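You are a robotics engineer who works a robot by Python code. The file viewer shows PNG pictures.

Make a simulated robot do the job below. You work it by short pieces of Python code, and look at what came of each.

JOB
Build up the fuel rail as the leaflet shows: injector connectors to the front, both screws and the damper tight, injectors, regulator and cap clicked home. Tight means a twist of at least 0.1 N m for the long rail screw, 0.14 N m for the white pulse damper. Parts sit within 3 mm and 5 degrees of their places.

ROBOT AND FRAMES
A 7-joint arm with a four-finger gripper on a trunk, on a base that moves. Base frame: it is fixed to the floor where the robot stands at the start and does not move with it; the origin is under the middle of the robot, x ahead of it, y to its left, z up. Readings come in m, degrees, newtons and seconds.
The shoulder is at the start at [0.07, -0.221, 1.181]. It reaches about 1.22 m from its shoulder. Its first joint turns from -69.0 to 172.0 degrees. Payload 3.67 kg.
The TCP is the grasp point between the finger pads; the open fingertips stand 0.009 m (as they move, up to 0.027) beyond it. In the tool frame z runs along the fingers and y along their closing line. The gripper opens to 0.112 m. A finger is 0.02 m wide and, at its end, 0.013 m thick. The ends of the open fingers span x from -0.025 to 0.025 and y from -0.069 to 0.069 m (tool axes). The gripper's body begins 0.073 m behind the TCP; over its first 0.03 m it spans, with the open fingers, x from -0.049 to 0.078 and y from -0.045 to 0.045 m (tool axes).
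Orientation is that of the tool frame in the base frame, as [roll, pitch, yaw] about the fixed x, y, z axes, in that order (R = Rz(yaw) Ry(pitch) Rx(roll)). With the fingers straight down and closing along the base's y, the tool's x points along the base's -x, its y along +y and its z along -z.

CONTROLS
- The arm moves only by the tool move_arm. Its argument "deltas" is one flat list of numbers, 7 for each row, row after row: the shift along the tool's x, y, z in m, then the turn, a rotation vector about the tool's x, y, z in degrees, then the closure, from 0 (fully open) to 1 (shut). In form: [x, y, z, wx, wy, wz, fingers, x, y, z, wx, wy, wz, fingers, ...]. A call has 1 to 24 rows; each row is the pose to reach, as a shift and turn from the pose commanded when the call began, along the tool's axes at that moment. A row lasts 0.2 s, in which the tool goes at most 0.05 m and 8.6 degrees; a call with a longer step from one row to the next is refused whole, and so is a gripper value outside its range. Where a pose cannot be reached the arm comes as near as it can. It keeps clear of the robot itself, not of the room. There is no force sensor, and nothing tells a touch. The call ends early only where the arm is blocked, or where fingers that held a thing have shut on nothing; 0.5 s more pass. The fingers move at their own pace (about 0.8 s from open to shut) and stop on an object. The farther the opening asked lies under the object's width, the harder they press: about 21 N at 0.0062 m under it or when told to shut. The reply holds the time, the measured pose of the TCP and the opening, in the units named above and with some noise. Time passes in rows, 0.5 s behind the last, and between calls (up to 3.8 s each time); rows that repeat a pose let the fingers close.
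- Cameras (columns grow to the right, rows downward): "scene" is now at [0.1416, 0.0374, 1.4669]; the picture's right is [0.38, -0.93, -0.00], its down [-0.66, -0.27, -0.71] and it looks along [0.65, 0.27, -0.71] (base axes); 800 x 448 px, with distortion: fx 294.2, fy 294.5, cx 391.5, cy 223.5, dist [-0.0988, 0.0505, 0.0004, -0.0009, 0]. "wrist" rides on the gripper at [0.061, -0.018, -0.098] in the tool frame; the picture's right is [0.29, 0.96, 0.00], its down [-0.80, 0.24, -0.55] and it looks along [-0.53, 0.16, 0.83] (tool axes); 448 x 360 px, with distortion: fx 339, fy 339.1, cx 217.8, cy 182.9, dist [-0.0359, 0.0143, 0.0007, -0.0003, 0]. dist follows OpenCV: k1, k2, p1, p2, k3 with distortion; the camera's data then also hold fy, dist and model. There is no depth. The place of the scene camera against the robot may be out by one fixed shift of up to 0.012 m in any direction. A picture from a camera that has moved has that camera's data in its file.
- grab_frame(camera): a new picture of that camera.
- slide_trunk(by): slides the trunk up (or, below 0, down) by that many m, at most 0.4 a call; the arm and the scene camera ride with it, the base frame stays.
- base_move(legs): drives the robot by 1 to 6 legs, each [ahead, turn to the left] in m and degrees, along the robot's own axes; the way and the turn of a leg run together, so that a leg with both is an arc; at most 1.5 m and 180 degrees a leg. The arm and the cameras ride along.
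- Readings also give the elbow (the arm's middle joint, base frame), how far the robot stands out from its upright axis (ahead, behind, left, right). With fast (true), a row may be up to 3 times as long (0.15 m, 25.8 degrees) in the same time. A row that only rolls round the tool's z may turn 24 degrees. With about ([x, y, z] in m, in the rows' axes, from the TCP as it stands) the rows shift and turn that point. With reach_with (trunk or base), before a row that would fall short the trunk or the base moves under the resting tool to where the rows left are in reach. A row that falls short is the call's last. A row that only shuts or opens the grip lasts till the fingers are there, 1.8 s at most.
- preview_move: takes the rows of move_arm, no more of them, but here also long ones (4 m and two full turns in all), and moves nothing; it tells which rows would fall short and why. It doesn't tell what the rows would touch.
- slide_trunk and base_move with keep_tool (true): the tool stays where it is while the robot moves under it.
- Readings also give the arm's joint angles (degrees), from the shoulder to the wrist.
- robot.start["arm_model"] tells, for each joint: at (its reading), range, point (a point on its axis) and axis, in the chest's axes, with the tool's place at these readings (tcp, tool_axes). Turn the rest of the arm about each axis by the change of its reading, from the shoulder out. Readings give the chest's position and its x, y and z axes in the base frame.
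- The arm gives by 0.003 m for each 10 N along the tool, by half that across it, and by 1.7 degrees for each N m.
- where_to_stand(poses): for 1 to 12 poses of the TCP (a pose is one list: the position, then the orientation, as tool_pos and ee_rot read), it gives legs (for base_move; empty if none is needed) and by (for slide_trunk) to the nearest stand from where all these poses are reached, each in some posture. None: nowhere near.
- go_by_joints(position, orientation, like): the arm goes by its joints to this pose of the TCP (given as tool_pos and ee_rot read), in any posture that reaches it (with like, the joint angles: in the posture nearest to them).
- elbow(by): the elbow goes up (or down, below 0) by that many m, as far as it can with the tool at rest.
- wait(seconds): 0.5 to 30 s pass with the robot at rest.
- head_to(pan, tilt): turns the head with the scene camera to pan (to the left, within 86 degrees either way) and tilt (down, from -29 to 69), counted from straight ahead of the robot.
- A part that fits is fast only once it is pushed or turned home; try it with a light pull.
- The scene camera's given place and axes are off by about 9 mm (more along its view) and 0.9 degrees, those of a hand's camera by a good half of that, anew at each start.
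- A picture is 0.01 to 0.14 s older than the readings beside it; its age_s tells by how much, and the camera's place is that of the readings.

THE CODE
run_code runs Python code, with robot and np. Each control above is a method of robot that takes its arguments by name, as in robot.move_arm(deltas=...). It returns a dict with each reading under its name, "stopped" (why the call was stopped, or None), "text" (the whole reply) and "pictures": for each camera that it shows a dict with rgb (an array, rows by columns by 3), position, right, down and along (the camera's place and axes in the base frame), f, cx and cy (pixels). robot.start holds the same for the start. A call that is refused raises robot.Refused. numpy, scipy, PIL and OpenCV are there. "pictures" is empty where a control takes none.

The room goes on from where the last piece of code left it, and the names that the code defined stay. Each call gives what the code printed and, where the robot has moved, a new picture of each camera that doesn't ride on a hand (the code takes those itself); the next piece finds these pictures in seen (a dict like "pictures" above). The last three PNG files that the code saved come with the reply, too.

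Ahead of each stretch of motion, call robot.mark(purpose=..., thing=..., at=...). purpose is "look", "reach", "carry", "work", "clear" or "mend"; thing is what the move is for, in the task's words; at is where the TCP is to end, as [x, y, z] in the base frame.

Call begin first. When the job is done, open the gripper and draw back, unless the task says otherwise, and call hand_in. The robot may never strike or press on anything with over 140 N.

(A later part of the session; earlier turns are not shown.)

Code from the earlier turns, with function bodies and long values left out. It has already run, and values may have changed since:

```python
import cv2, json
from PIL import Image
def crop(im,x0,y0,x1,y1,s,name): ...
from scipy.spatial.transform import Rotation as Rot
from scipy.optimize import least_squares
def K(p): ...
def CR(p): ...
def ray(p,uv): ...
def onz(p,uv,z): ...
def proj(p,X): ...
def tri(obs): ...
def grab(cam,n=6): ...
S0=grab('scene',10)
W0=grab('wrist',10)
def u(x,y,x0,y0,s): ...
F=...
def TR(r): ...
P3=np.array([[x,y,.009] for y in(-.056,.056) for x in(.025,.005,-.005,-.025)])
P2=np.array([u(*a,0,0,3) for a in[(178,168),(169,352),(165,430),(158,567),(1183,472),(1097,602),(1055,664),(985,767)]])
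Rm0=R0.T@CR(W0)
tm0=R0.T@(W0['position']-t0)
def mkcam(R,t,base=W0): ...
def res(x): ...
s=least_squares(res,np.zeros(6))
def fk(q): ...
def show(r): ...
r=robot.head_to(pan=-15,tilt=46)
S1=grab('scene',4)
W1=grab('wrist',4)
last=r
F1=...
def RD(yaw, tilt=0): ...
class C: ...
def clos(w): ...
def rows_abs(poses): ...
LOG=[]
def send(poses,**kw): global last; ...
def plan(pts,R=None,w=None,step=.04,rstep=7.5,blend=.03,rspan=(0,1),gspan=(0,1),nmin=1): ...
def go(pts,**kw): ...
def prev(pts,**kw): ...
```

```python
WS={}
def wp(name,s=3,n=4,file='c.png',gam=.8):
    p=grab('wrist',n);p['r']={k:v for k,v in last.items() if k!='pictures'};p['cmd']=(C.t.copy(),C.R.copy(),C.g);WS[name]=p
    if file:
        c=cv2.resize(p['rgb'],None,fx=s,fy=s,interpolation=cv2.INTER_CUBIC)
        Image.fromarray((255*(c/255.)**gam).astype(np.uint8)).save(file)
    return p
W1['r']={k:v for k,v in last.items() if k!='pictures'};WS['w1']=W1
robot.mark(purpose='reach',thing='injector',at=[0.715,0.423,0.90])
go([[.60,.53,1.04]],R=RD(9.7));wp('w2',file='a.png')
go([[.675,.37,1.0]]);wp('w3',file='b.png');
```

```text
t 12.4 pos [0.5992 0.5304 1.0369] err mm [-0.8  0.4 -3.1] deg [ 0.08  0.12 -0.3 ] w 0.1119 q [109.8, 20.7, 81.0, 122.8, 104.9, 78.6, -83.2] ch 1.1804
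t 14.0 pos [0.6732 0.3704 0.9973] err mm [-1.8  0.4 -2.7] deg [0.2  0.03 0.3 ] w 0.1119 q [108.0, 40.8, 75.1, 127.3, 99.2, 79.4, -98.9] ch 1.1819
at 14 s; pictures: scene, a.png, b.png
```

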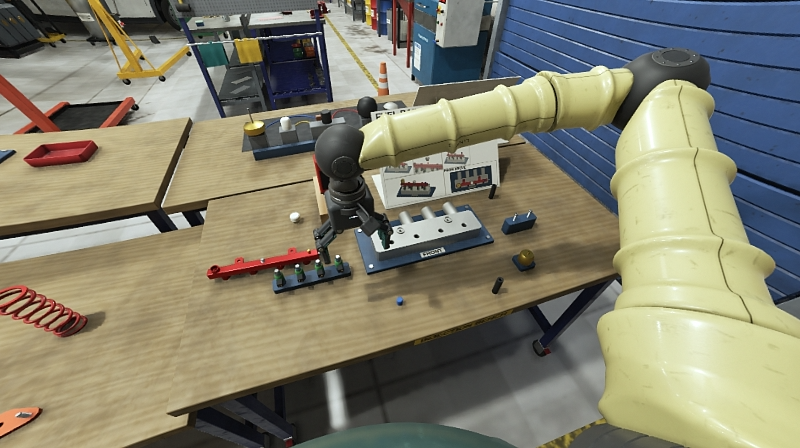

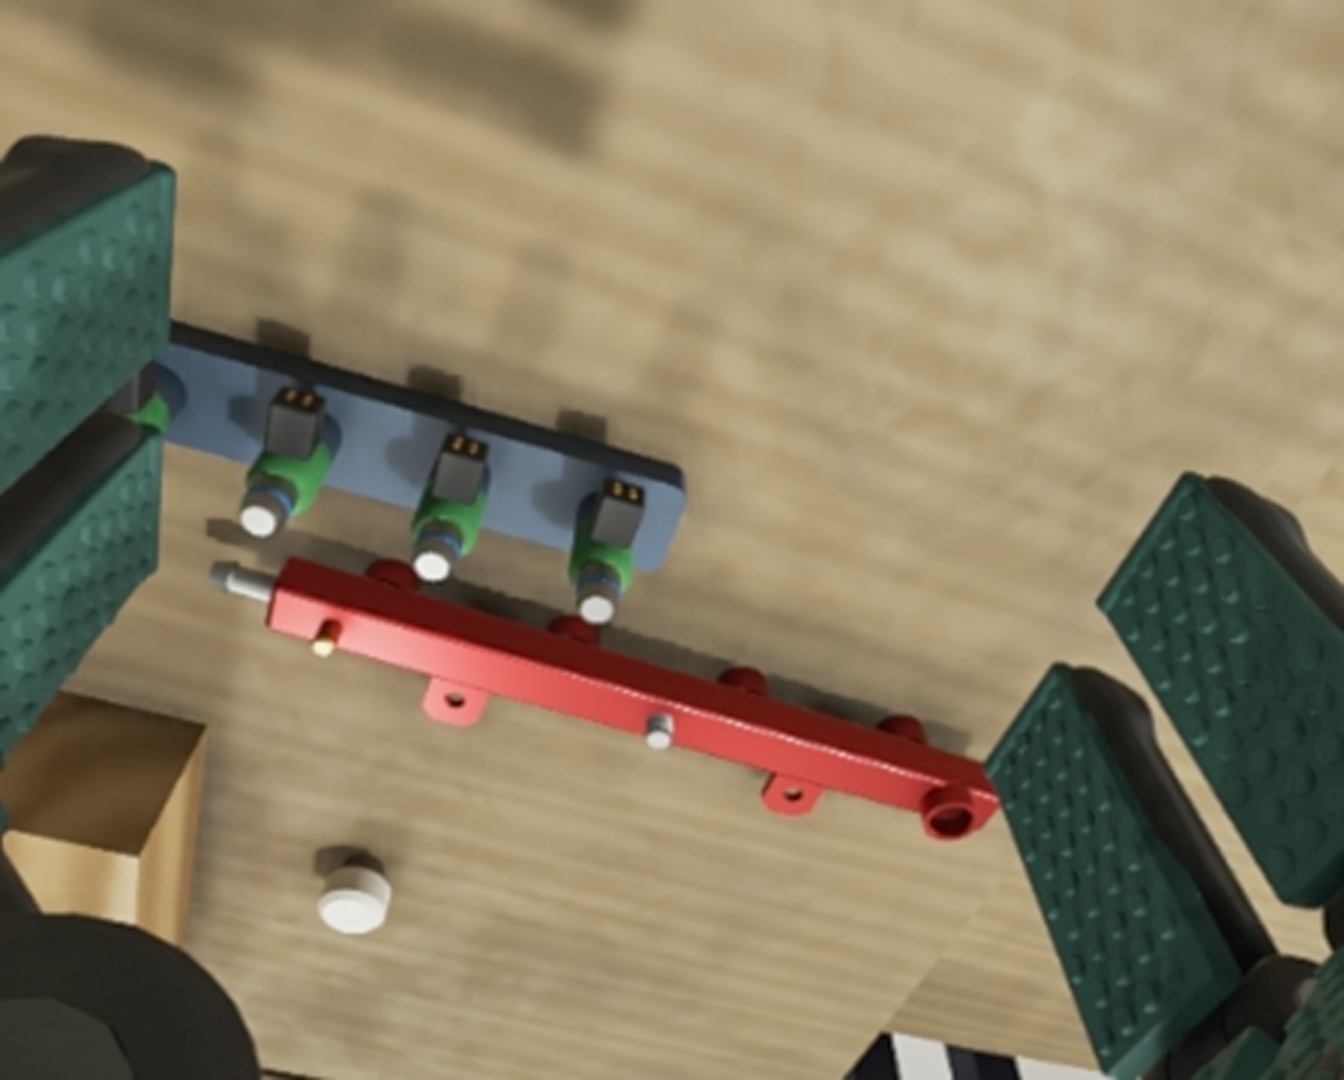

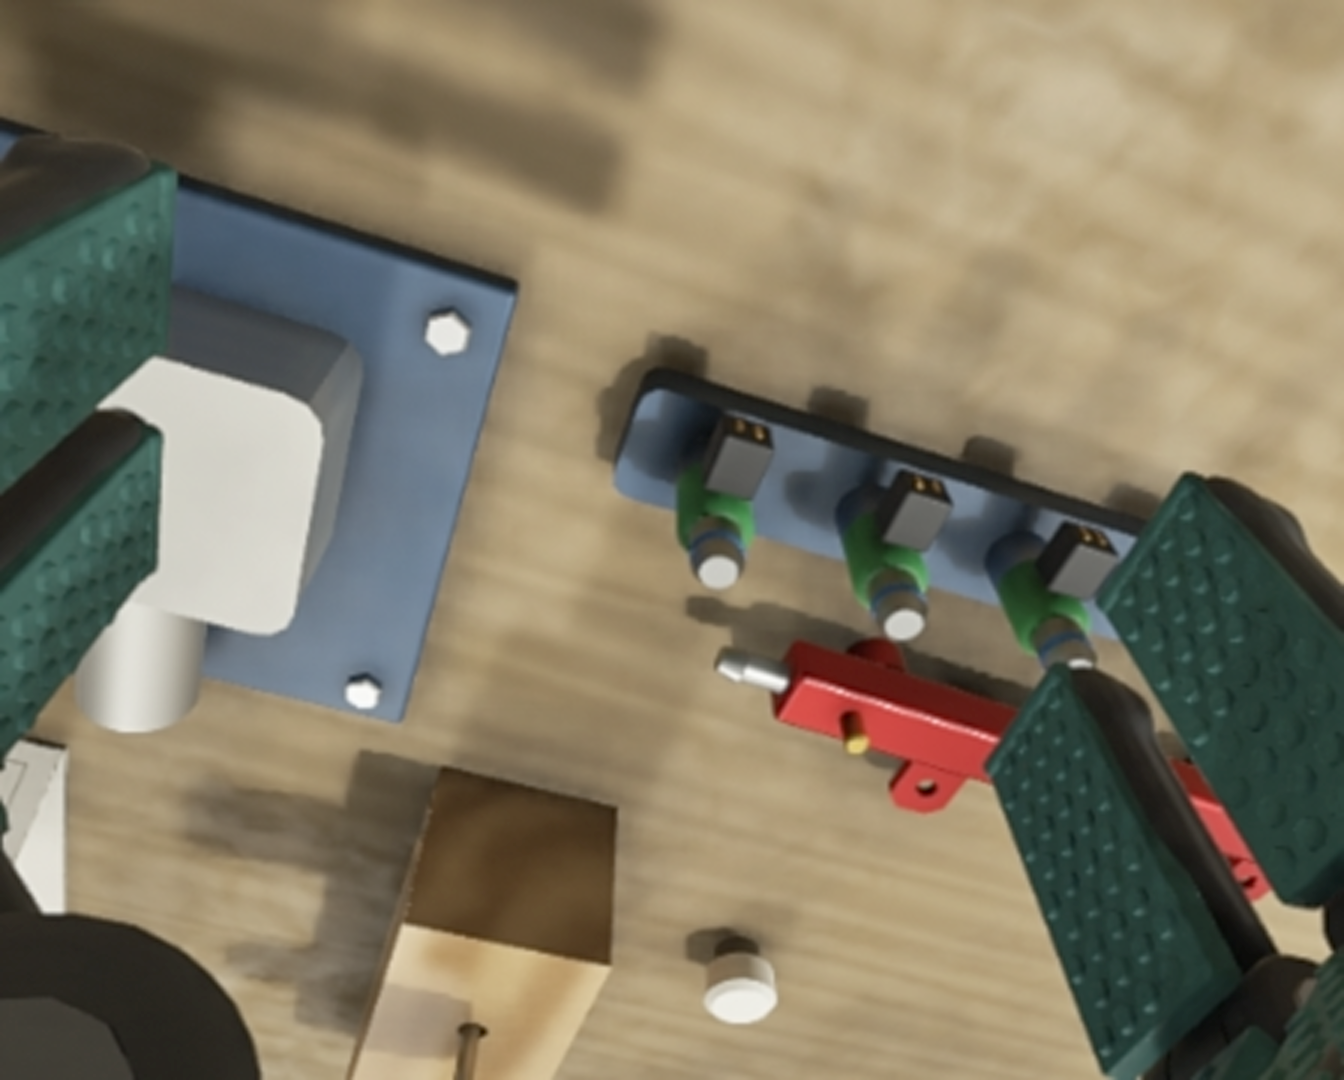

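```python
def blob(p,xy,s=3,rad=12,tol=40,vis=False):
    # centroid of the patch that has the colour found at xy (given in the s-times picture)
    c=u(*xy,0,0,s);x0,y0=max(0,int(c[0])-rad),max(0,int(c[1])-rad);k=8
    a=cv2.resize(p['rgb'][y0:int(c[1])+rad+1,x0:int(c[0])+rad+1].astype(np.float32),None,fx=k,fy=k,interpolation=cv2.INTER_CUBIC)
    sx,sy=int((c[0]-x0+.5)*k),int((c[1]-y0+.5)*k)
    col=a[sy-4:sy+5,sx-4:sx+5].mean((0,1));m=(np.linalg.norm(a-col,axis=2)/1.732<tol).astype(np.uint8)
    n,l=cv2.connectedComponents(m);ys,xs=np.nonzero(l==l[sy,sx])
    ev=np.sqrt(np.linalg.eigvalsh(np.cov(xs,ys)))*4/k
    out=u(xs.mean(),ys.mean(),x0,y0,k)
    print('blob',xy,'shift',(out-c).round(1),'dia',ev.round(1));return out
def U(x,y,s=3): return u(x,y,0,0,s)
OB={}
def ob(name,pic,uv): OB.setdefault(name,{})[pic]=np.array(uv)
WS['w0']=W0
for n,pic,xy,tol in[('inj3','w2',(259,519),40),('inj2','w2',(431,565),40),('inj1','w2',(596,608),40),('inj4','w3',(717,571),40),('inj3','w3',(903,623),40),('valve','w2',(323,647),45),('valve','w3',(856,743),30),('stud','w2',(659,738),25)]:
    ob(n,pic,blob(WS[pic],xy,tol=tol))
for n,pic,xy in[('tabR','w2',(455,700)),('tabR','w3',(926,788)),('blkBL','w2',(207,724)),('blkBL','w3',(617,807)),('blkTL','w2',(139,856)),('blkTL','w3',(610,965)),('damper','w2',(353,913)),('damper','w3',(741,1003)),
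 ('pin3a','w2',(289,398)),('pin3b','w2',(307,400)),('pin3a','w3',(918,483)),('pin3b','w3',(937,490)),('pin2a','w2',(455,444)),('pin2b','w2',(473,448)),('pin2a','w3',(1086,534)),('pin2b','w3',(1103,541)),
 ('tabL','w2',(793,794)),('sock','w2',(949,819)),('boltFL','w3',(447,334)),('boltBL','w3',(362,693))]: ob(n,pic,U(*xy))
ob('stud','w1',U(118,503,2));ob('sock','w1',U(272,539,2));ob('tabL','w1',U(213,529,2))
def toolpose(p):
    R=CR(p)@Rm0.T;return R,np.array(p['position'])-R@tm0
class M: pass
M.x=s.x.copy()
def cam(name,x=None,d=None):
    p=WS[name] if isinstance(name,str) else name
    x=M.x if x is None else x
    R,t=toolpose(p)
    if d is None and isinstance(name,str): d=getattr(M,'d',{}).get(name)
    if d is not None: R=Rot.from_rotvec(d[3:]).as_matrix()@R;t=t+d[:3]
    return mkcam(R@Rm0@Rot.from_rotvec(x[3:6]).as_matrix(),t+R@(tm0+x[:3]))
def tcam(x=None):
    x=M.x if x is None else x
    return mkcam(Rm0@Rot.from_rotvec(x[3:6]).as_matrix(),tm0+x[:3])
PT={}
def bundle(verbose=True):
    names=[n for n in OB if len(OB[n])>1];pics=sorted({k for n in names for k in OB[n]})
    X0=np.array([tri([(cam(k),v) for k,v in OB[n].items()])[0] for n in names])
    idx={k:[i for i,n in enumerate(names) if k in OB[n]] for k in pics}
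    uv={k:np.array([OB[names[i]][k] for i in idx[k]]) for k in pics}
    def f(z,ret=False):
        x=z[:8];d=z[8:8+6*len(pics)].reshape(-1,6);X=z[8+6*len(pics):].reshape(-1,3)
        e={k:proj(cam(k,x,d[j]),X[idx[k]])-uv[k] for j,k in enumerate(pics)}
        if ret: return x,d,X,e
        Q=P3.copy();Q[:,1]+=np.sign(Q[:,1])*x[6];Q[:,2]+=x[7]
        return np.r_[np.concatenate([v.ravel() for v in e.values()])/.35,(proj(tcam(x),Q)-P2).ravel()/.8,x[:3]/.005,x[3:6]/.01,x[6]/.001,x[7]/.001,(d/np.array([.0002]*3+[.0007]*3)).ravel()]
    s=least_squares(f,np.r_[M.x[:6],0,0,np.zeros(6*len(pics)),X0.ravel()],x_scale=.001,loss='soft_l1',f_scale=2)
    x,d,X,e=f(s.x,True);M.x=x;M.d=dict(zip(pics,d));sd=np.sqrt(np.diag(np.linalg.inv(s.jac.T@s.jac)))
    print('mount',tm0+x[:3],np.degrees(x[3:6]),x[6:],'sd',sd[:3],np.degrees(sd[3:6]))
    sx=sd[8+6*len(pics):].reshape(-1,3)
    for i,n in enumerate(names):
        PT[n]=X[i]
        if verbose is True or (verbose and n in verbose): print(n,X[i],(sx[i]*1e3).round(1),{k:float(np.linalg.norm(e[k][idx[k].index(i)]).round(1)) for k in OB[n]})
bundle()
for k in('w1','w2','w3'): print(toolpose(WS[k])[1],WS[k]['r']['tool_pos'],Rot.from_matrix(toolpose(WS[k])[0]).as_euler('xyz',degrees=True),WS[k]['r']['ee_rot'])
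```

```text
blob (259, 519) shift [-0.4  0.7] dia [ 8.3 11. ]
blob (431, 565) shift [0.2 0.5] dia [ 7.9 10.5]
blob (596, 608) shift [0.1 0.4] dia [ 7.9 10. ]
blob (717, 571) shift [0.4 0.6] dia [10.3 12.5]
blob (903, 623) shift [0.2 0.5] dia [ 9.1 12.4]
blob (323, 647) shift [-0.2  0.3] dia [4.3 6.1]
blob (856, 743) shift [0.4 0.8] dia [4.3 6.7]
blob (659, 738) shift [-0.3  0.7] dia [4.6 6.7]
mount [ 0.0616 -0.0185 -0.0936] [-0.0446 -0.1174 -0.6633] [ 0.0007 -0.0001] sd [0.0005 0.0007 0.0012] [0.2198 0.2384 0.0762]
inj3 [0.7271 0.4667 0.8899] [0.8 0.8 1.4] {'w2': 0.2, 'w3': 0.2}
valve [0.7856 0.4959 0.8663] [1.  1.  1.5] {'w2': 0.1, 'w3': 0.1}
stud [0.7759 0.618  0.8617] [1.9 1.7 2.3] {'w2': 0.3, 'w1': 0.5}
tabR [0.8129 0.5488 0.8384] [1.2 1.2 1.7] {'w2': 0.2, 'w3': 0.2}
blkBL [0.8906 0.4631 0.8201] [1.6 1.4 1.9] {'w2': 0.1, 'w3': 0.1}
blkTL [0.8914 0.4635 0.8886] [1.4 1.1 1.7] {'w2': 0.0, 'w3': 0.0}
damper [0.9507 0.5514 0.8436] [1.9 1.6 2. ] {'w2': 0.1, 'w3': 0.1}
pin3a [0.7019 0.4603 0.8626] [0.8 0.9 1.4] {'w2': 0.3, 'w3': 0.3}
pin3b [0.7006 0.4654 0.8631] [0.8 0.9 1.4] {'w2': 0.4, 'w3': 0.4}
pin2a [0.6935 0.5091 0.8641] [0.8 0.9 1.4] {'w2': 0.4, 'w3': 0.3}
pin2b [0.6928 0.5145 0.8641] [0.8 0.9 1.4] {'w2': 0.1, 'w3': 0.1}
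tabL [0.8004 0.6931 0.8369] [1.8 2.1 2.2] {'w2': 0.2, 'w1': 0.2}
sock [0.7645 0.7399 0.8601] [1.4 2.  1.9] {'w2': 0.1, 'w1': 0.1}
[0.382  0.7157 1.1448] [0.383, 0.7175, 1.1432] [-179.8611    0.0267 -172.8274] [-180.0, 0.0, -172.9]
[0.5985 0.5287 1.0394] [0.5992, 0.5304, 1.0369] [-179.9893   -0.1553 -170.6477] [179.9, -0.1, -170.6]
[0.6722 0.3682 0.9995] [0.6732, 0.3704, 0.9973] [ 179.9705   -0.1506 -170.0614] [179.8, 0.0, -170.0]
at 14 s; pictures: none, as the robot has not moved
```

```python
for n,k in(('inj4','w3'),('inj2','w2'),('inj1','w2')): PT[n]=onz(cam(k),OB[n][k],PT['inj3'][2]);print(n,PT[n])
d=PT['inj1']-PT['inj4'];print(np.linalg.norm(d),np.degrees(np.arctan2(-d[0],d[1])))
YAW=9.7
robot.mark(purpose='reach',thing='injector',at=[float(PT['inj4'][0]),float(PT['inj4'][1]),0.88])
go([[PT['inj4'][0],PT['inj4'][1],.945]],w=.036);wp('w4');
```

```text
inj4 [0.7346 0.4172 0.8899]
inj2 [0.7199 0.5162 0.8899]
inj1 [0.7124 0.5655 0.8899]
0.14995783878642666 8.491887857123494
t 15.0 pos [0.7367 0.4166 0.9445] err mm [ 2.1 -0.6 -0.5] deg [-0.  -0.   0.1] w 0.0358 q [102.9, 34.1, 73.2, 116.9, 95.4, 76.9, -102.2] ch 1.1813
at 15 s; pictures: scene, c.png
```

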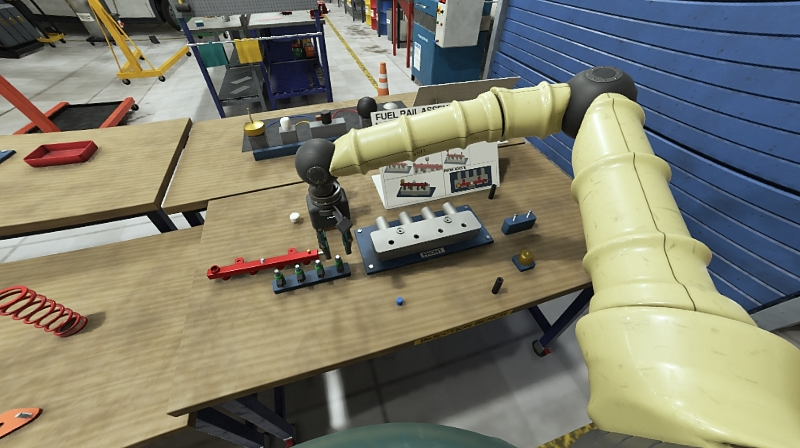

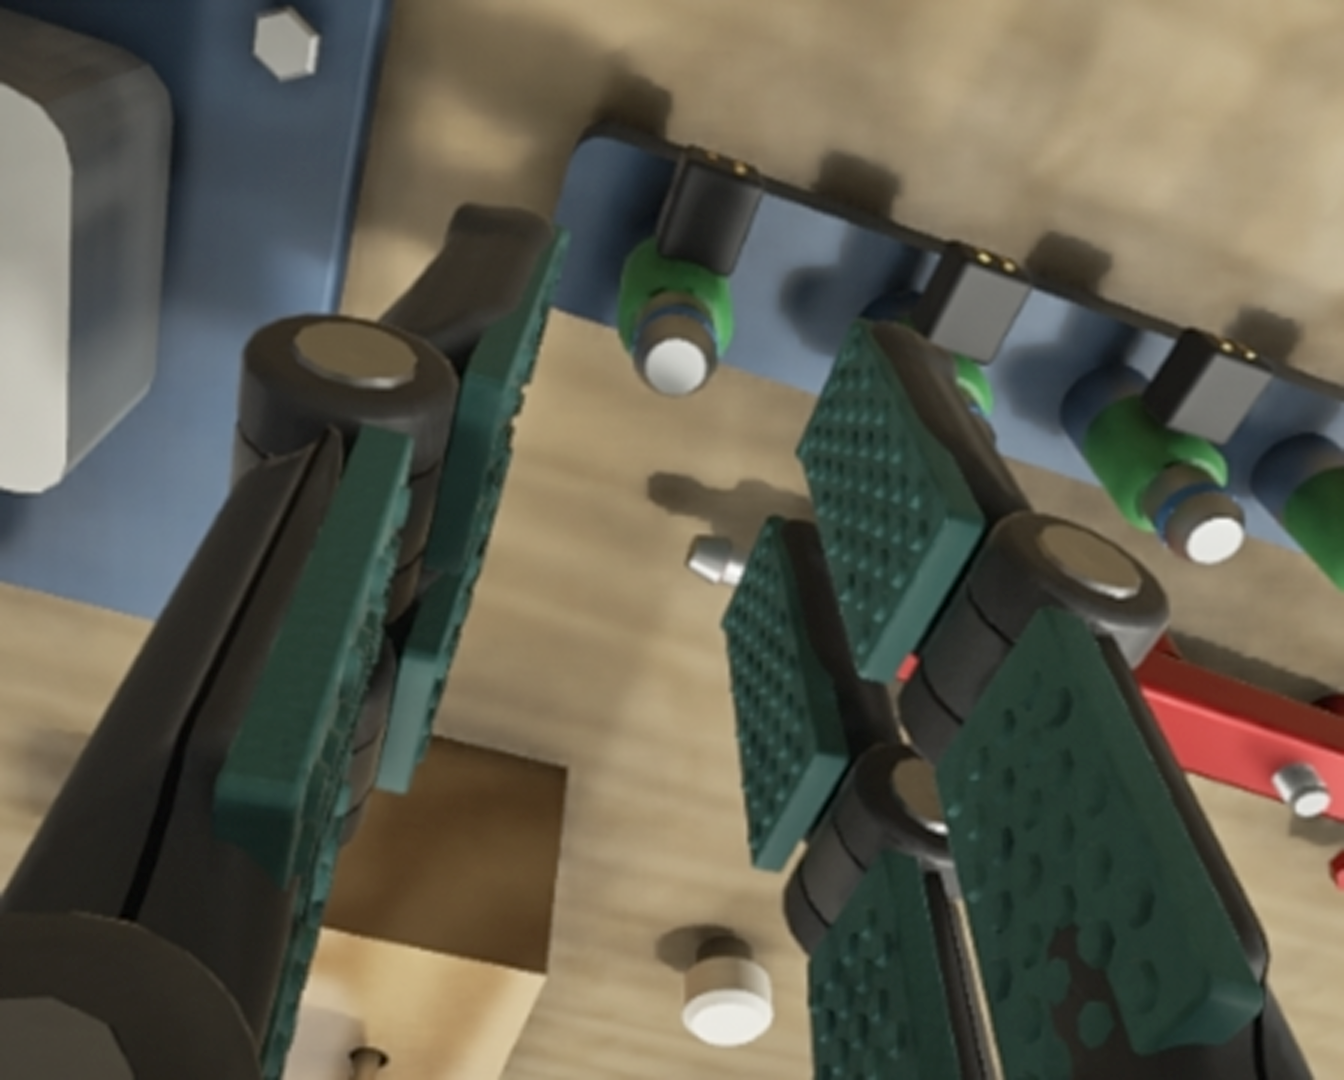

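```python
for n,pic,xy,tol in[('inj4','w4',(675,367),45),('inj2','w4',(1214,540),50),('stud','w4',(1310,802),25)]:
    ob(n,pic,blob(WS[pic],xy,tol=tol,rad=14))
for n,xy in[('blkBL',(568,768)),('blkTL',(547,973)),('damper',(727,1019)),('pin3a',(984,258)),('pin3b',(1010,266)),('pin2a',(1227,347)),('pin2b',(1251,355)),('boltFL',(284,44))]: ob(n,'w4',U(*xy))
bundle()
def intool(k,X):
    R,t=toolpose(WS[k]);return R.T@(np.array(X)-t)
print(intool('w4',PT['inj4']))
def fkw(r):
    R,t,_=fk(r['joint angles']);A=np.array(r['chest axes']).T
    return t
for k in('w1','w2','w3','w4'):
    r=WS[k]['r'];print(toolpose(WS[k])[1],r['tool_pos'],Rot.from_euler('z',6.9,degrees=True).apply(fkw(r))+[.1123,.3654,1.1816],r['chest position'],r['robot x, y, heading'],Rot.from_matrix(toolpose(WS[k])[0]).as_euler('xyz',degrees=True),r['ee_rot'])
def onax(p,uv,ax,val):
    d=ray(p,uv);o=np.array(p['position']);return o+d*(val-o[ax])/d[ax]
for xy,x in[((570,232),.025),((858,321),.025),((796,455),.005),((771,516),-.005),((722,624),-.025),((975,527),.025),((864,680),.005),((835,757),-.005),((757,862),-.025)]:
    print(xy,onax(tcam(),U(*xy),0,x))
```

```text
blob (675, 367) shift [ 0.8 -1.2] dia [15.6 20. ]
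blob (1214, 540) shift [0.3 0.1] dia [13.3 19. ]
blob (1310, 802) shift [0.5 0.6] dia [ 6.1 11. ]
mount [ 0.062  -0.0183 -0.0931] [-0.3055 -0.2472 -0.6398] [ 0.0005 -0.0001] sd [0.0004 0.0004 0.0012] [0.1479 0.1173 0.0775]
inj3 [0.7275 0.4668 0.8909] [0.6 0.5 1.4] {'w2': 0.2, 'w3': 0.1}
inj2 [0.7199 0.516  0.8907] [0.6 0.5 1.3] {'w2': 0.6, 'w4': 0.3}
inj4 [0.7321 0.4157 0.8954] [0.8 0.5 1.9] {'w3': 0.1, 'w4': 0.1}
valve [0.7861 0.4958 0.8675] [0.8 0.6 1.5] {'w2': 0.1, 'w3': 0.1}
stud [0.7748 0.6172 0.8651] [0.7 0.8 1.4] {'w2': 0.4, 'w1': 0.5, 'w4': 0.1}
tabR [0.8136 0.5486 0.84  ] [1.  0.8 1.6] {'w2': 0.2, 'w3': 0.1}
blkBL [0.8914 0.4629 0.8217] [1.3 0.7 1.8] {'w2': 0.1, 'w3': 0.2, 'w4': 0.2}
blkTL [0.8916 0.4633 0.8904] [1.2 0.6 1.5] {'w2': 0.1, 'w3': 0.1, 'w4': 0.1}
damper [0.9522 0.5511 0.8452] [1.6 1.  1.7] {'w2': 0.2, 'w3': 0.4, 'w4': 0.4}
pin3a [0.702  0.4604 0.8641] [0.5 0.5 1.4] {'w2': 0.4, 'w3': 0.6, 'w4': 0.3}
pin3b [0.701  0.4654 0.8641] [0.5 0.5 1.3] {'w2': 0.3, 'w3': 0.6, 'w4': 0.2}
pin2a [0.6943 0.5093 0.8652] [0.6 0.5 1.3] {'w2': 0.1, 'w3': 0.7, 'w4': 0.4}
pin2b [0.6935 0.5146 0.8651] [0.6 0.5 1.3] {'w2': 0.2, 'w3': 0.2, 'w4': 0.2}
tabL [0.8008 0.6923 0.8393] [1.4 1.1 1.9] {'w2': 0.2, 'w1': 0.3}
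sock [0.7651 0.7391 0.862 ] [1.2 1.1 1.7] {'w2': 0.0, 'w1': 0.1}
boltFL [0.7307 0.336  0.8401] [0.7 0.5 1.8] {'w3': 0.2, 'w4': 0.2}
[0.0026 0.0023 0.051 ]
[0.382  0.7157 1.1448] [0.383, 0.7175, 1.1432] [0.3811 0.7133 1.1445] [0.1153, 0.368, 1.1804] [0.1123, 0.3654, 6.9] [-179.8611    0.0267 -172.8274] [-180.0, 0.0, -172.9]
[0.5985 0.5287 1.0394] [0.5992, 0.5304, 1.0369] [0.5972 0.5258 1.0391] [0.1153, 0.3678, 1.1804] [0.1123, 0.3654, 6.9] [-179.9893   -0.1553 -170.6477] [179.9, -0.1, -170.6]
[0.6722 0.3682 0.9995] [0.6732, 0.3704, 0.9973] [0.6714 0.3654 0.9989] [0.114, 0.3676, 1.1819] [0.1123, 0.3654, 6.9] [ 179.9705   -0.1506 -170.0614] [179.8, 0.0, -170.0]
[0.735  0.414  0.9465] [0.7367, 0.4166, 0.9445] [0.7345 0.4121 0.9444] [0.1148, 0.368, 1.1813] [0.1123, 0.3654, 6.9] [-179.7603    0.0087 -170.1354] [-180.0, 0.0, -170.2]
(570, 232) [ 0.025  -0.0181  0.0259]
(858, 321) [0.025  0.0183 0.0256]
(796, 455) [0.005  0.0181 0.0263]
(771, 516) [-0.005   0.0183  0.0264]
(722, 624) [-0.025   0.0181  0.0264]
(975, 527) [ 0.025   0.0214 -0.0196]
(864, 680) [ 0.005  0.02  -0.018]
(835, 757) [-0.005   0.0211 -0.0187]
(757, 862) [-0.025   0.0202 -0.0167]
at 15 s; pictures: none, as the robot has not moved
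```

```python
ob('inj4','w4',U(675,368));bundle(['inj4','inj3','inj2']);print({k:(v*1e3).round(2) for k,v in M.d.items()})
p=wp('w4b',file=None);print(toolpose(p)[1],toolpose(WS['w4'])[1])
def circ(c,r,n=48,R=np.eye(3)):
    a=np.linspace(0,2*np.pi,n+1);return np.array(c)+(R@np.array([r*np.cos(a),r*np.sin(a),0*a])).T
def over(name,polys,box=None,s=None,file='c.png',c=None,gam=.7,cols=None):
    p=WS[name] if isinstance(name,str) else name;c=cam(name) if c is None else c
    box=box or (0,0,448,360);s=s or max(1,int(min(1300/(box[2]-box[0]),1080/(box[3]-box[1]))))
    a=cv2.resize(p['rgb'][box[1]:box[3],box[0]:box[2]],None,fx=s,fy=s,interpolation=cv2.INTER_CUBIC);a=np.ascontiguousarray((255*(a/255.)**gam).astype(np.uint8))
    CO=cols or[(255,0,0),(255,255,0),(0,255,255),(255,0,255),(0,255,0),(255,128,0)]
    for i,P in enumerate(polys):
        q=(proj(c,P)-box[:2]+.5)*s-.5
        if len(q)==1: cv2.circle(a,tuple((q[0]*16).astype(int).tolist()),48,CO[i%len(CO)],-1,cv2.LINE_AA,4)
        else: cv2.polylines(a,[(q*16).astype(np.int32)],False,CO[i%len(CO)],1,cv2.LINE_AA,4)
    Image.fromarray(a).save(file);print('view',box,s)
Z=np.array([0,0,1.])
def injm(X): return [circ(X,.0045),circ(X-.004*Z,.0068),circ(X-.018*Z,.0068),circ(X-.018*Z,.01),circ(X-.04*Z,.01),circ(X-.055*Z,.01)]
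over('w4',injm(PT['inj4'])+injm(PT['inj2']),(190,30,448,200),file='c.png')
over('w2',injm(PT['inj3'])+injm(PT['inj2']),(60,110,240,220),file='b.png')
print(intool('w4',PT['inj4']))
```

```text
mount [ 0.062  -0.0183 -0.093 ] [-0.313  -0.2684 -0.6359] [ 0.0005 -0.0001] sd [0.0004 0.0004 0.0012] [0.1481 0.1162 0.078 ]
inj3 [0.7276 0.4667 0.8909] [0.6 0.5 1.4] {'w2': 0.1, 'w3': 0.1}
inj2 [0.72   0.5159 0.8907] [0.6 0.5 1.3] {'w2': 0.6, 'w4': 0.3}
inj4 [0.7337 0.4163 0.8931] [0.8 0.5 1.9] {'w3': 0.3, 'w4': 0.2}
{'w1': array([ 0.01, -0.04,  0.01, -0.24, -0.07, -0.16]), 'w2': array([-0.17, -0.04, -0.07,  0.02,  0.29, -0.09]), 'w3': array([ 0.06,  0.23,  0.44,  0.85, -0.26, -0.31]), 'w4': array([ 0.1 , -0.12, -0.3 , -0.33, -0.  ,  0.22])}
[0.735  0.414  0.9465] [0.735  0.414  0.9465]
view (190, 30, 448, 200) 5
view (60, 110, 240, 220) 7
[0.0009 0.0027 0.0533]
at 15 s; pictures: c.png, b.png
```

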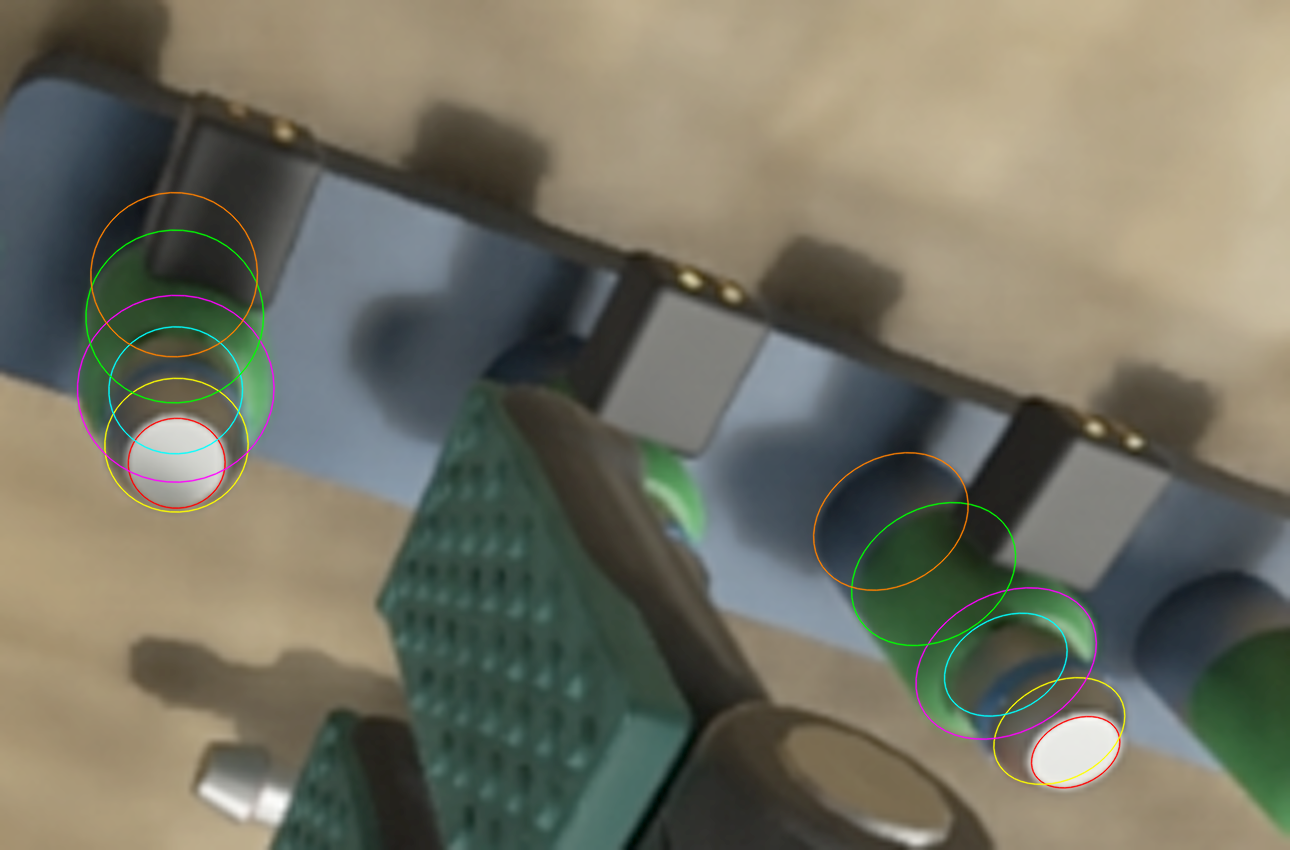

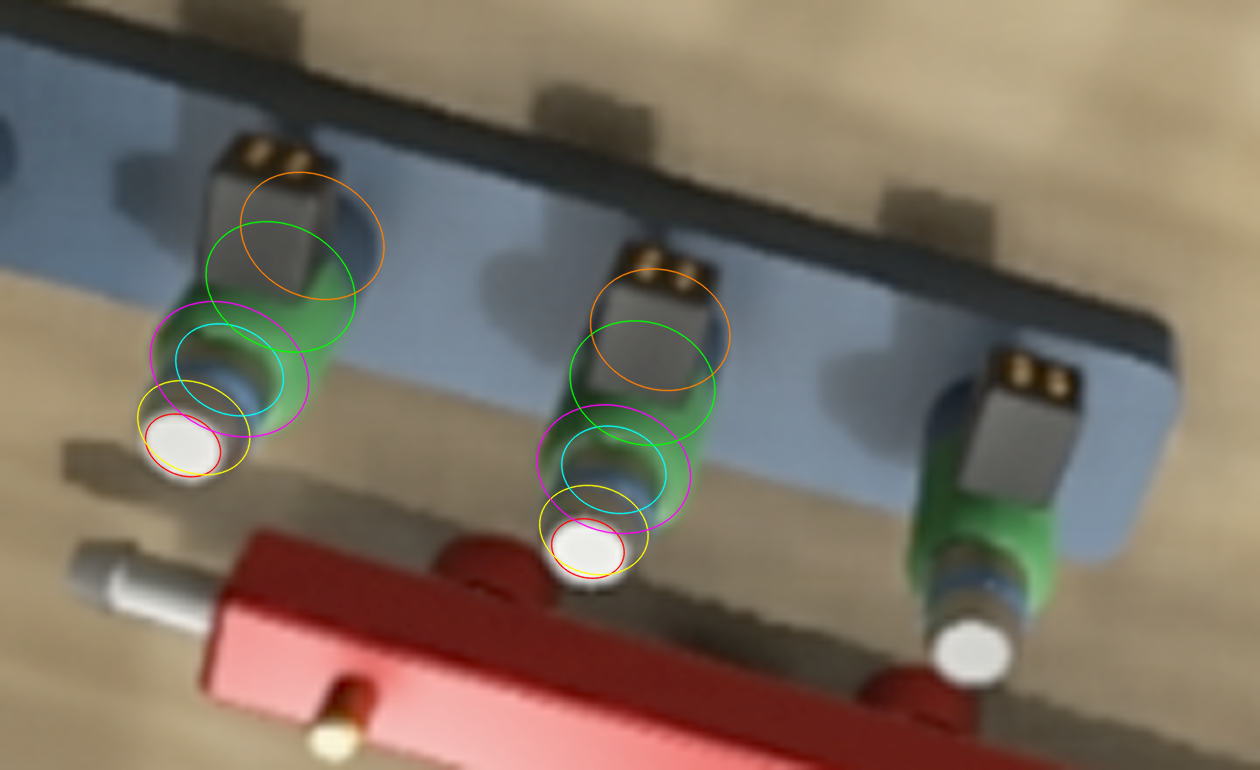

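```python
def now():
    return toolpose(robot.grab_frame(camera='wrist')['pictures']['wrist'])
def rep():
    R,t=now();print('  cam-pose',t,'off cmd mm',((t-C.t)*1e3).round(1),'rot',Rot.from_matrix(R@C.R.T).as_rotvec(degrees=True).round(2),'rd-cam',((np.array(last['tool_pos'])-t)*1e3).round(1));return R,t
def grip(w,n=1): return send([(C.t,C.R,clos(w))]*n)
X=onz(cam('w4'),OB['inj4']['w4'],.891);print(X)
off=C.t-now()[1]
go([np.r_[X[:2],.876]+off],R=RD(8.5),step=.025,rspan=(0,.5));rep();wp('w5',file='a.png')
print(onax(tcam(),proj(cam('w5'),X)[0],2,intool('w5',X)[2]),proj(cam('w5'),X)*3+1)
```

```text
[0.7346 0.4167 0.891 ]
t 16.2 pos [0.7321 0.4207 0.8749] err mm [-2.1  0.8  0.4] deg [-0.11  0.08 -0.1 ] w 0.0358 q [98.1, 32.8, 70.2, 116.2, 89.5, 73.4, -98.9] ch 1.183
  cam-pose [0.732  0.4191 0.8754] off cmd mm [-2.2 -0.7  0.9] rot [-0.26  0.01 -0.15] rd-cam [ 0.1  1.6 -0.5]
[-0.0022 -0.0029 -0.0156] [[617.9526 663.7239]]
at 16 s; pictures: scene, a.png
```

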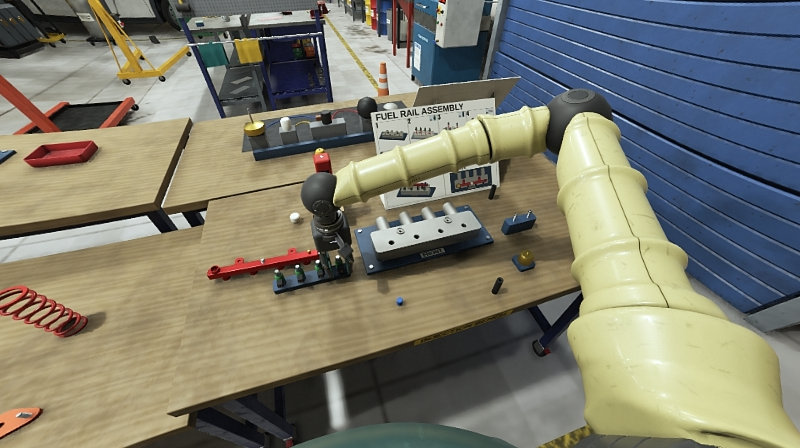

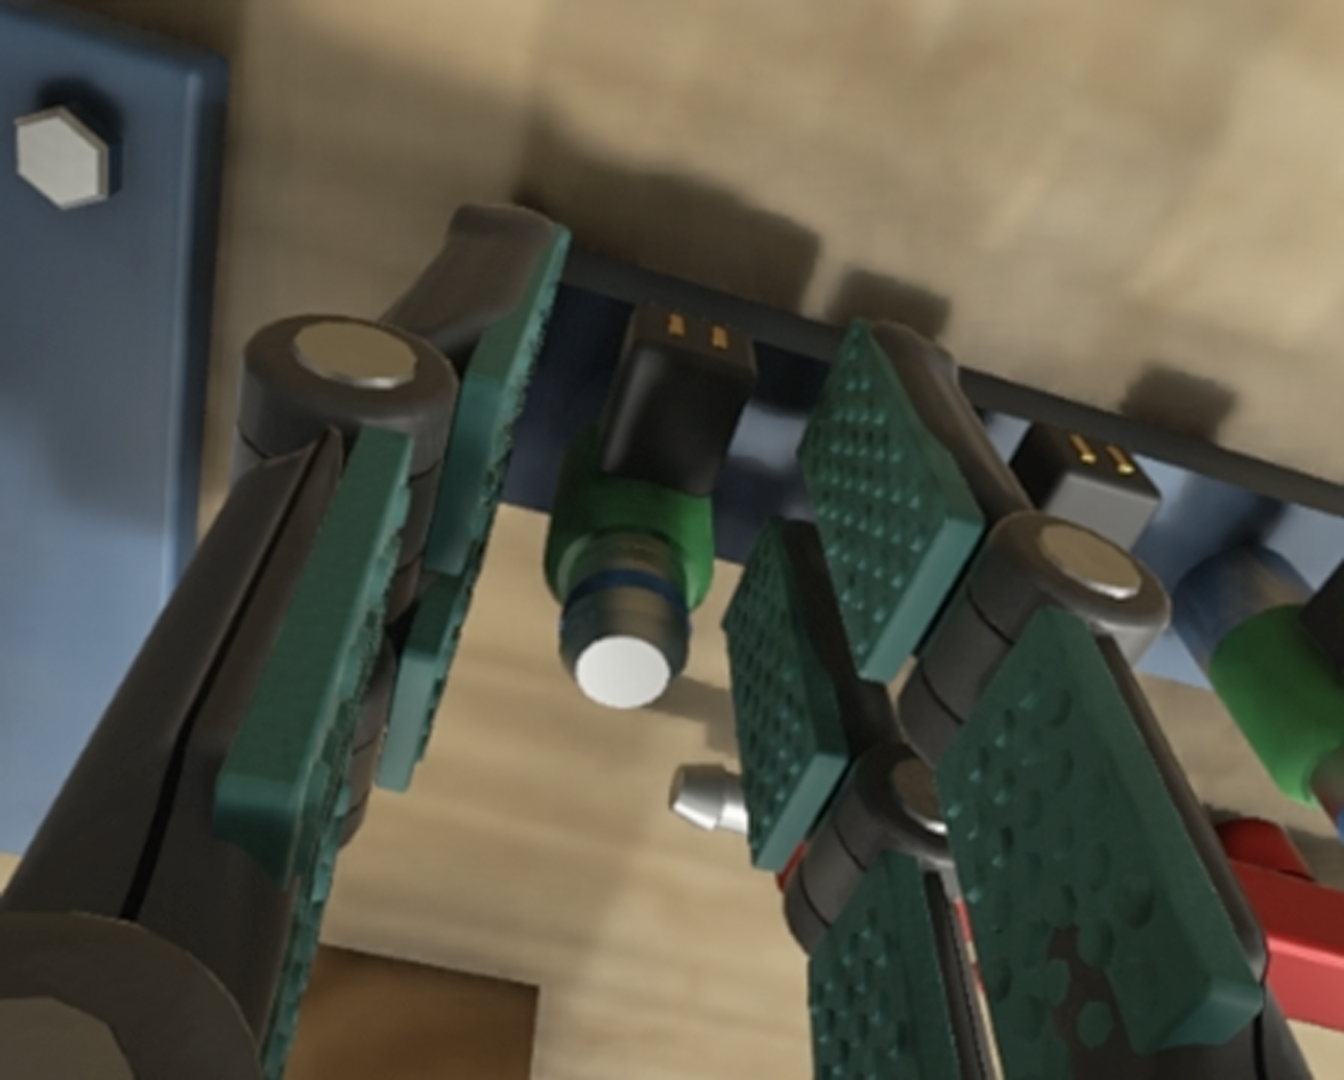

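```python
ob('inj4','w5',blob(WS['w5'],(622,671),rad=22,tol=55));ob('boltFL','w5',U(61,158));ob('blkBL','w5',U(540,987));ob('pin3a','w5',U(1087,457));ob('pin3b','w5',U(1125,468))
bundle(['inj4','inj3','inj2','boltFL','blkBL']);print({k:(v*1e3).round(2) for k,v in M.d.items()})
def seen_in_tool(k,uv,z):
    X=onz(cam(k),uv,z);c=cam(k);tc=tcam();return CR(tc)@CR(c).T@(X-c['position'])+tc['position']
e=seen_in_tool('w5',OB['inj4']['w5'],PT['inj4'][2]);print(e)
e[2]=0
go([C.t+C.R@e],w=.024,nmin=2);rep();wp('w6',file='a.png');
```

```text
blob (622, 671) shift [-0.2  0.5] dia [23.6 30.5]
mount [ 0.0625 -0.0186 -0.0925] [-0.6482 -0.1935 -0.5647] [ 0.0004 -0.0001] sd [0.0004 0.0003 0.0012] [0.1094 0.0919 0.075 ]
inj3 [0.7285 0.4672 0.8909] [0.6 0.4 1.4] {'w2': 0.2, 'w3': 0.2}
inj2 [0.7209 0.5165 0.891 ] [0.5 0.5 1.3] {'w2': 0.6, 'w4': 0.3}
inj4 [0.7357 0.4174 0.8904] [0.6 0.3 1.4] {'w3': 0.6, 'w4': 0.2, 'w5': 0.1}
blkBL [0.8926 0.4636 0.8227] [1.1 0.6 1.5] {'w2': 0.1, 'w3': 0.1, 'w4': 0.2, 'w5': 0.2}
boltFL [0.7325 0.3362 0.837 ] [0.6 0.4 1.5] {'w3': 0.4, 'w4': 0.5, 'w5': 0.2}
{'w1': array([-0.03, -0.06, -0.03, -0.28,  0.24, -0.26]), 'w2': array([-0.14, -0.02, -0.04,  0.12,  0.16, -0.07]), 'w3': array([ 0.05,  0.1 ,  0.32,  0.85, -0.23, -0.61]), 'w4': array([ 0.64,  0.16, -0.25,  0.08, -0.22,  0.11]), 'w5': array([-0.3 , -0.18,  0.03, -0.34,  0.  ,  0.24])}
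[-0.0036 -0.0023 -0.015 ]
t 17.0 pos [0.7378 0.4164 0.8741] err mm [-0.3 -1.8 -0.4] deg [-0.11  0.08 -0.1 ] w 0.0236 q [98.2, 33.2, 70.1, 115.9, 89.6, 73.3, -99.7] ch 1.183
  cam-pose [0.7365 0.4159 0.8756] off cmd mm [-1.6 -2.3  1.1] rot [-0.21  0.01 -0.1 ] rd-cam [ 1.3  0.5 -1.5]
at 17 s; pictures: scene, a.png
```

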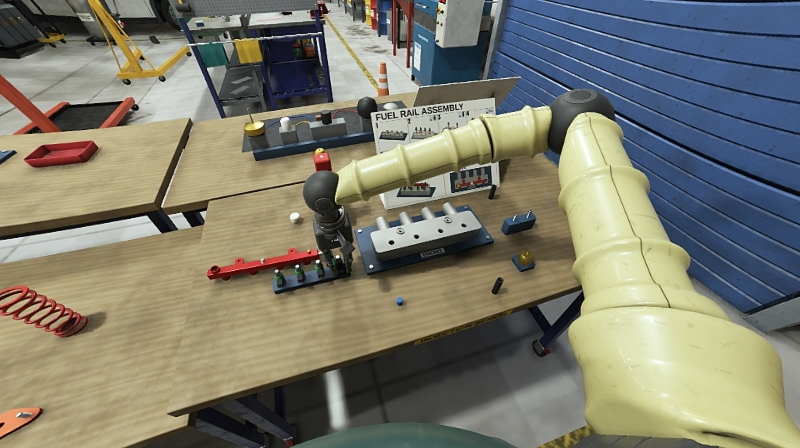

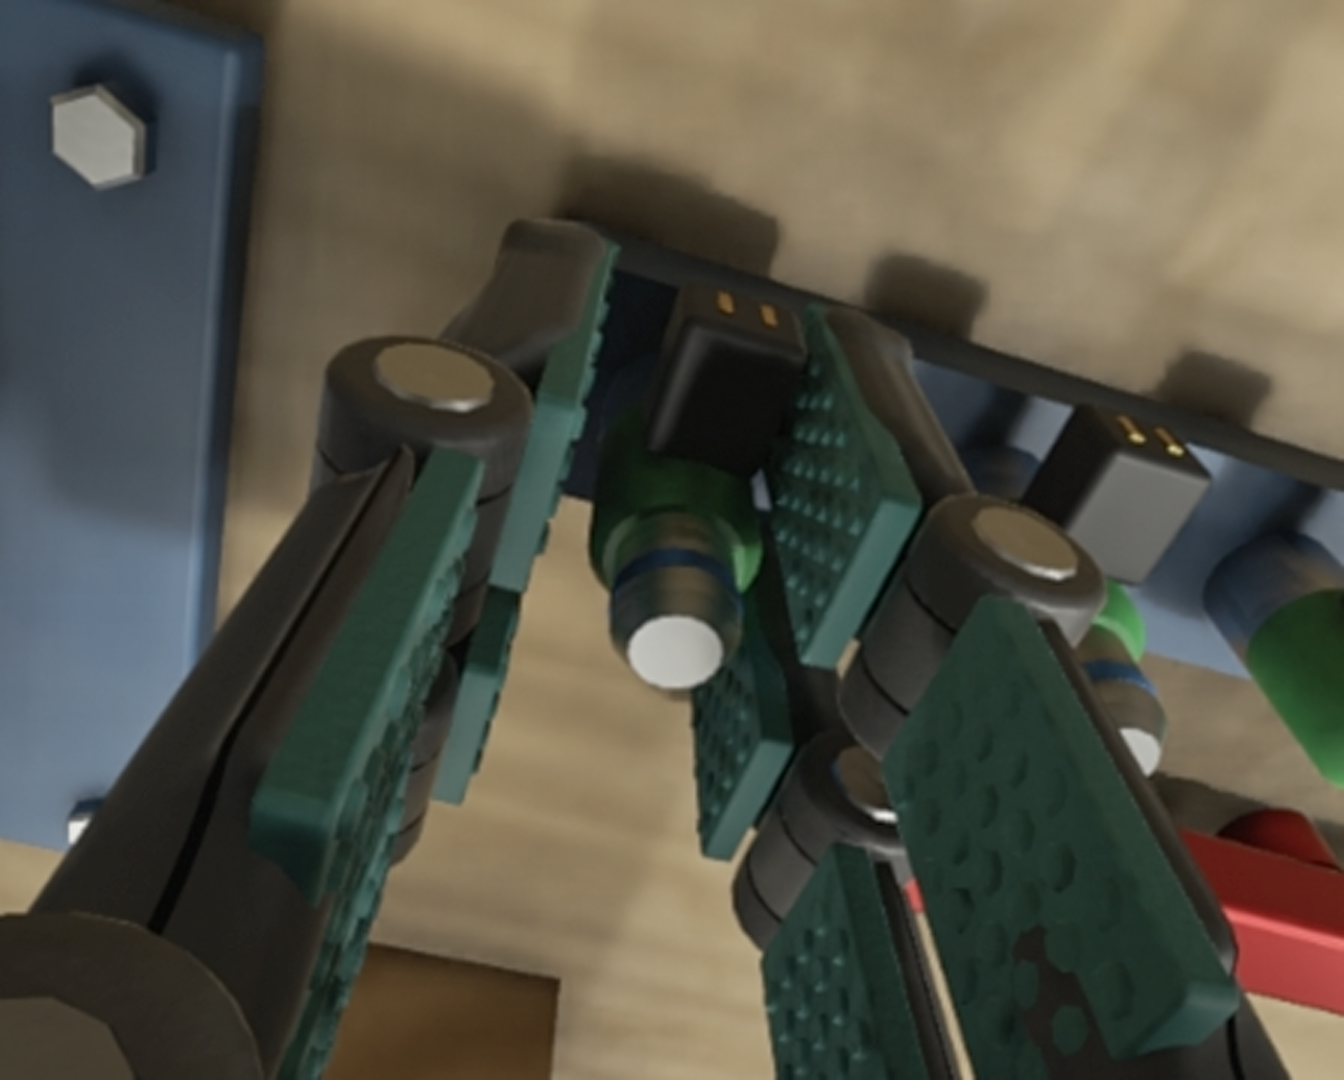

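```python
b=blob(WS['w6'],(675,651),rad=22,tol=55);print(seen_in_tool('w6',b,PT['inj4'][2]),onz(cam('w6'),b,PT['inj4'][2]))
grip(0.006);rep();wp('w7',file='a.png');
```

```text
blob (675, 651) shift [-0.4  0.4] dia [24.  30.8]
[ 0.0003  0.002  -0.0148] [0.7359 0.4179 0.8904]
t 17.6 pos [0.7374 0.418  0.8739] err mm [-0.7 -0.2 -0.6] deg [-0.01  0.1  -0.1 ] w 0.0172 q [98.1, 33.1, 70.2, 115.8, 89.7, 73.2, -99.7] ch 1.1829
  cam-pose [0.7365 0.4174 0.8753] off cmd mm [-1.6 -0.8  0.7] rot [-0.13  0.11 -0.05] rd-cam [ 0.9  0.6 -1.4]
at 18 s; pictures: scene, a.png
```

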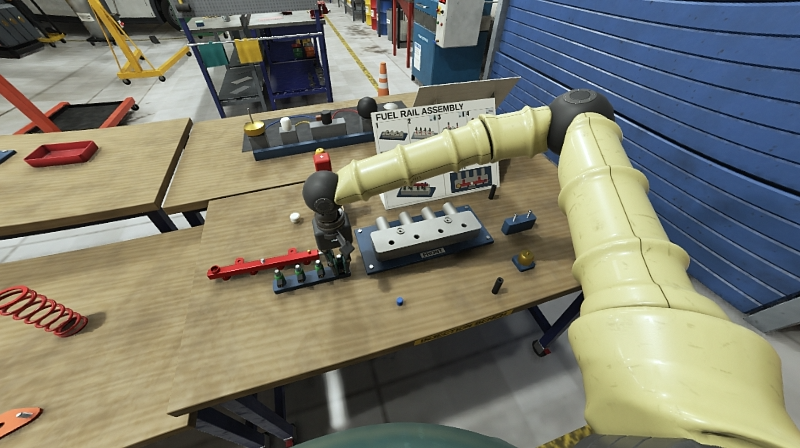

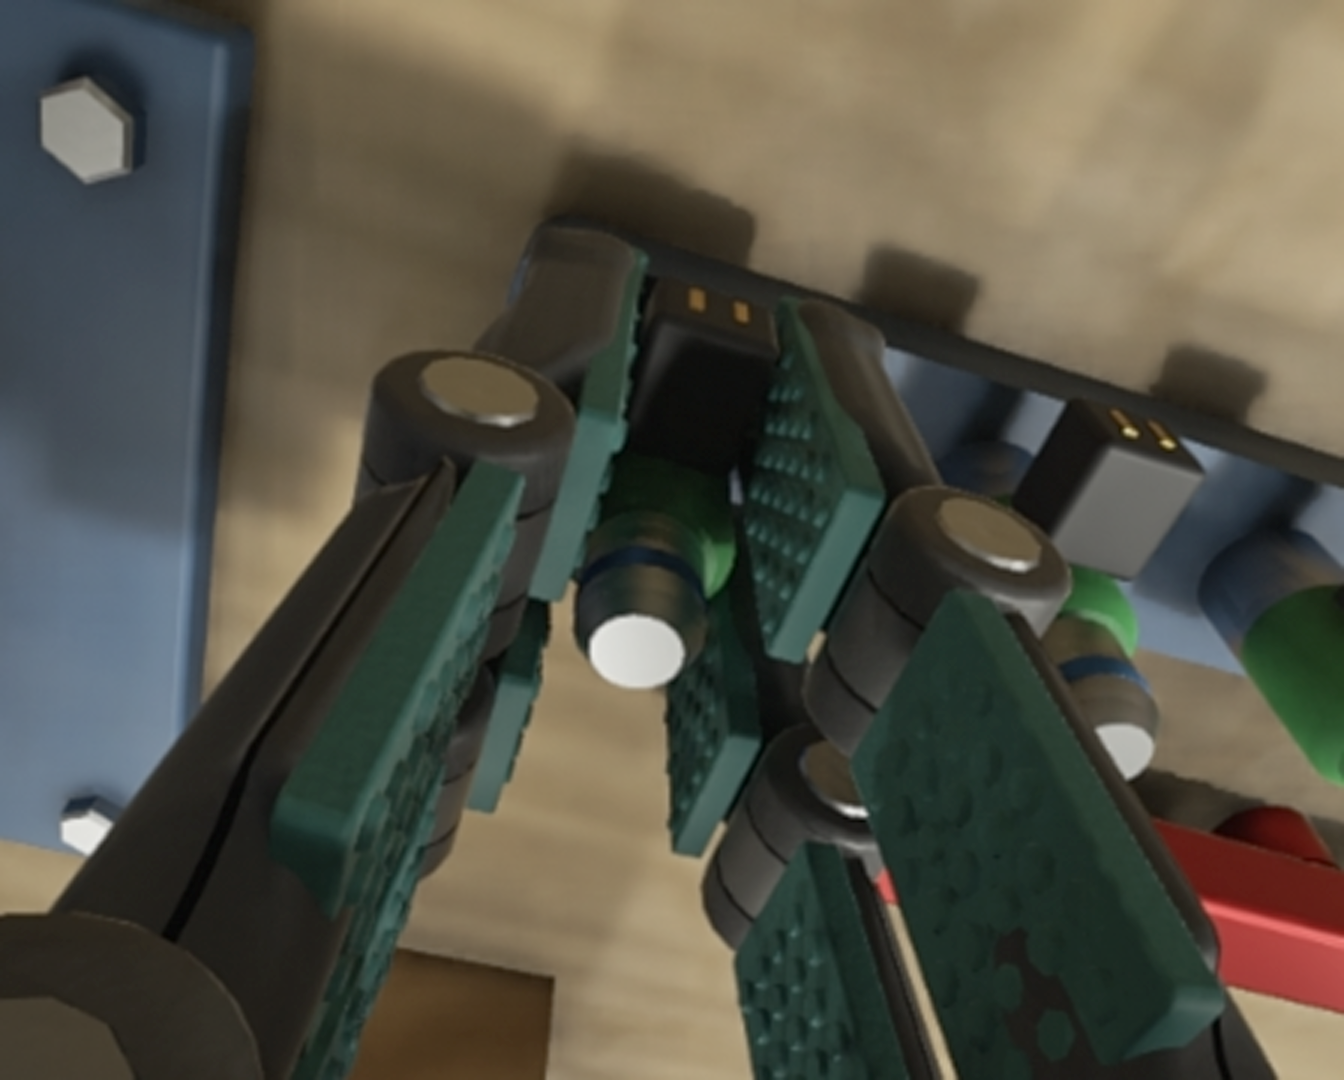

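```python
robot.mark(purpose='carry',thing='injector',at=[0.817,0.063,0.91])
t=C.t.copy()
send(plan([t+[0,0,.11],[.79,.235,.995]],R=RD(9.7),rspan=(.3,1),blend=.05));rep();wp('w8',file='a.png')
go([[.812,.10,.985]]);rep();wp('w9',file='b.png');
```

```text
t 20.0 pos [0.788  0.2345 0.9941] err mm [-2.  -0.5 -0.9] deg [-0.12  0.08 -0.3 ] w 0.0133 q [107.5, 53.5, 72.8, 117.5, 97.9, 82.8, -120.4] ch 1.1817
  cam-pose [0.787  0.2336 0.9939] off cmd mm [-3.  -1.4 -1.1] rot [-0.16  0.09 -0.3 ] rd-cam [1.  0.9 0.2]
t 21.6 pos [0.8113 0.0964 0.9851] err mm [-0.7 -3.6  0.1] deg [-0.12  0.08 -0.3 ] w 0.0133 q [108.4, 65.7, 70.7, 114.5, 95.8, 84.9, -135.1] ch 1.1817
  cam-pose [0.8103 0.0946 0.9862] off cmd mm [-1.7 -5.4  1.2] rot [-0.3  -0.03 -0.18] rd-cam [ 1.   1.8 -1.1]
at 22 s; pictures: scene, a.png, b.png
```

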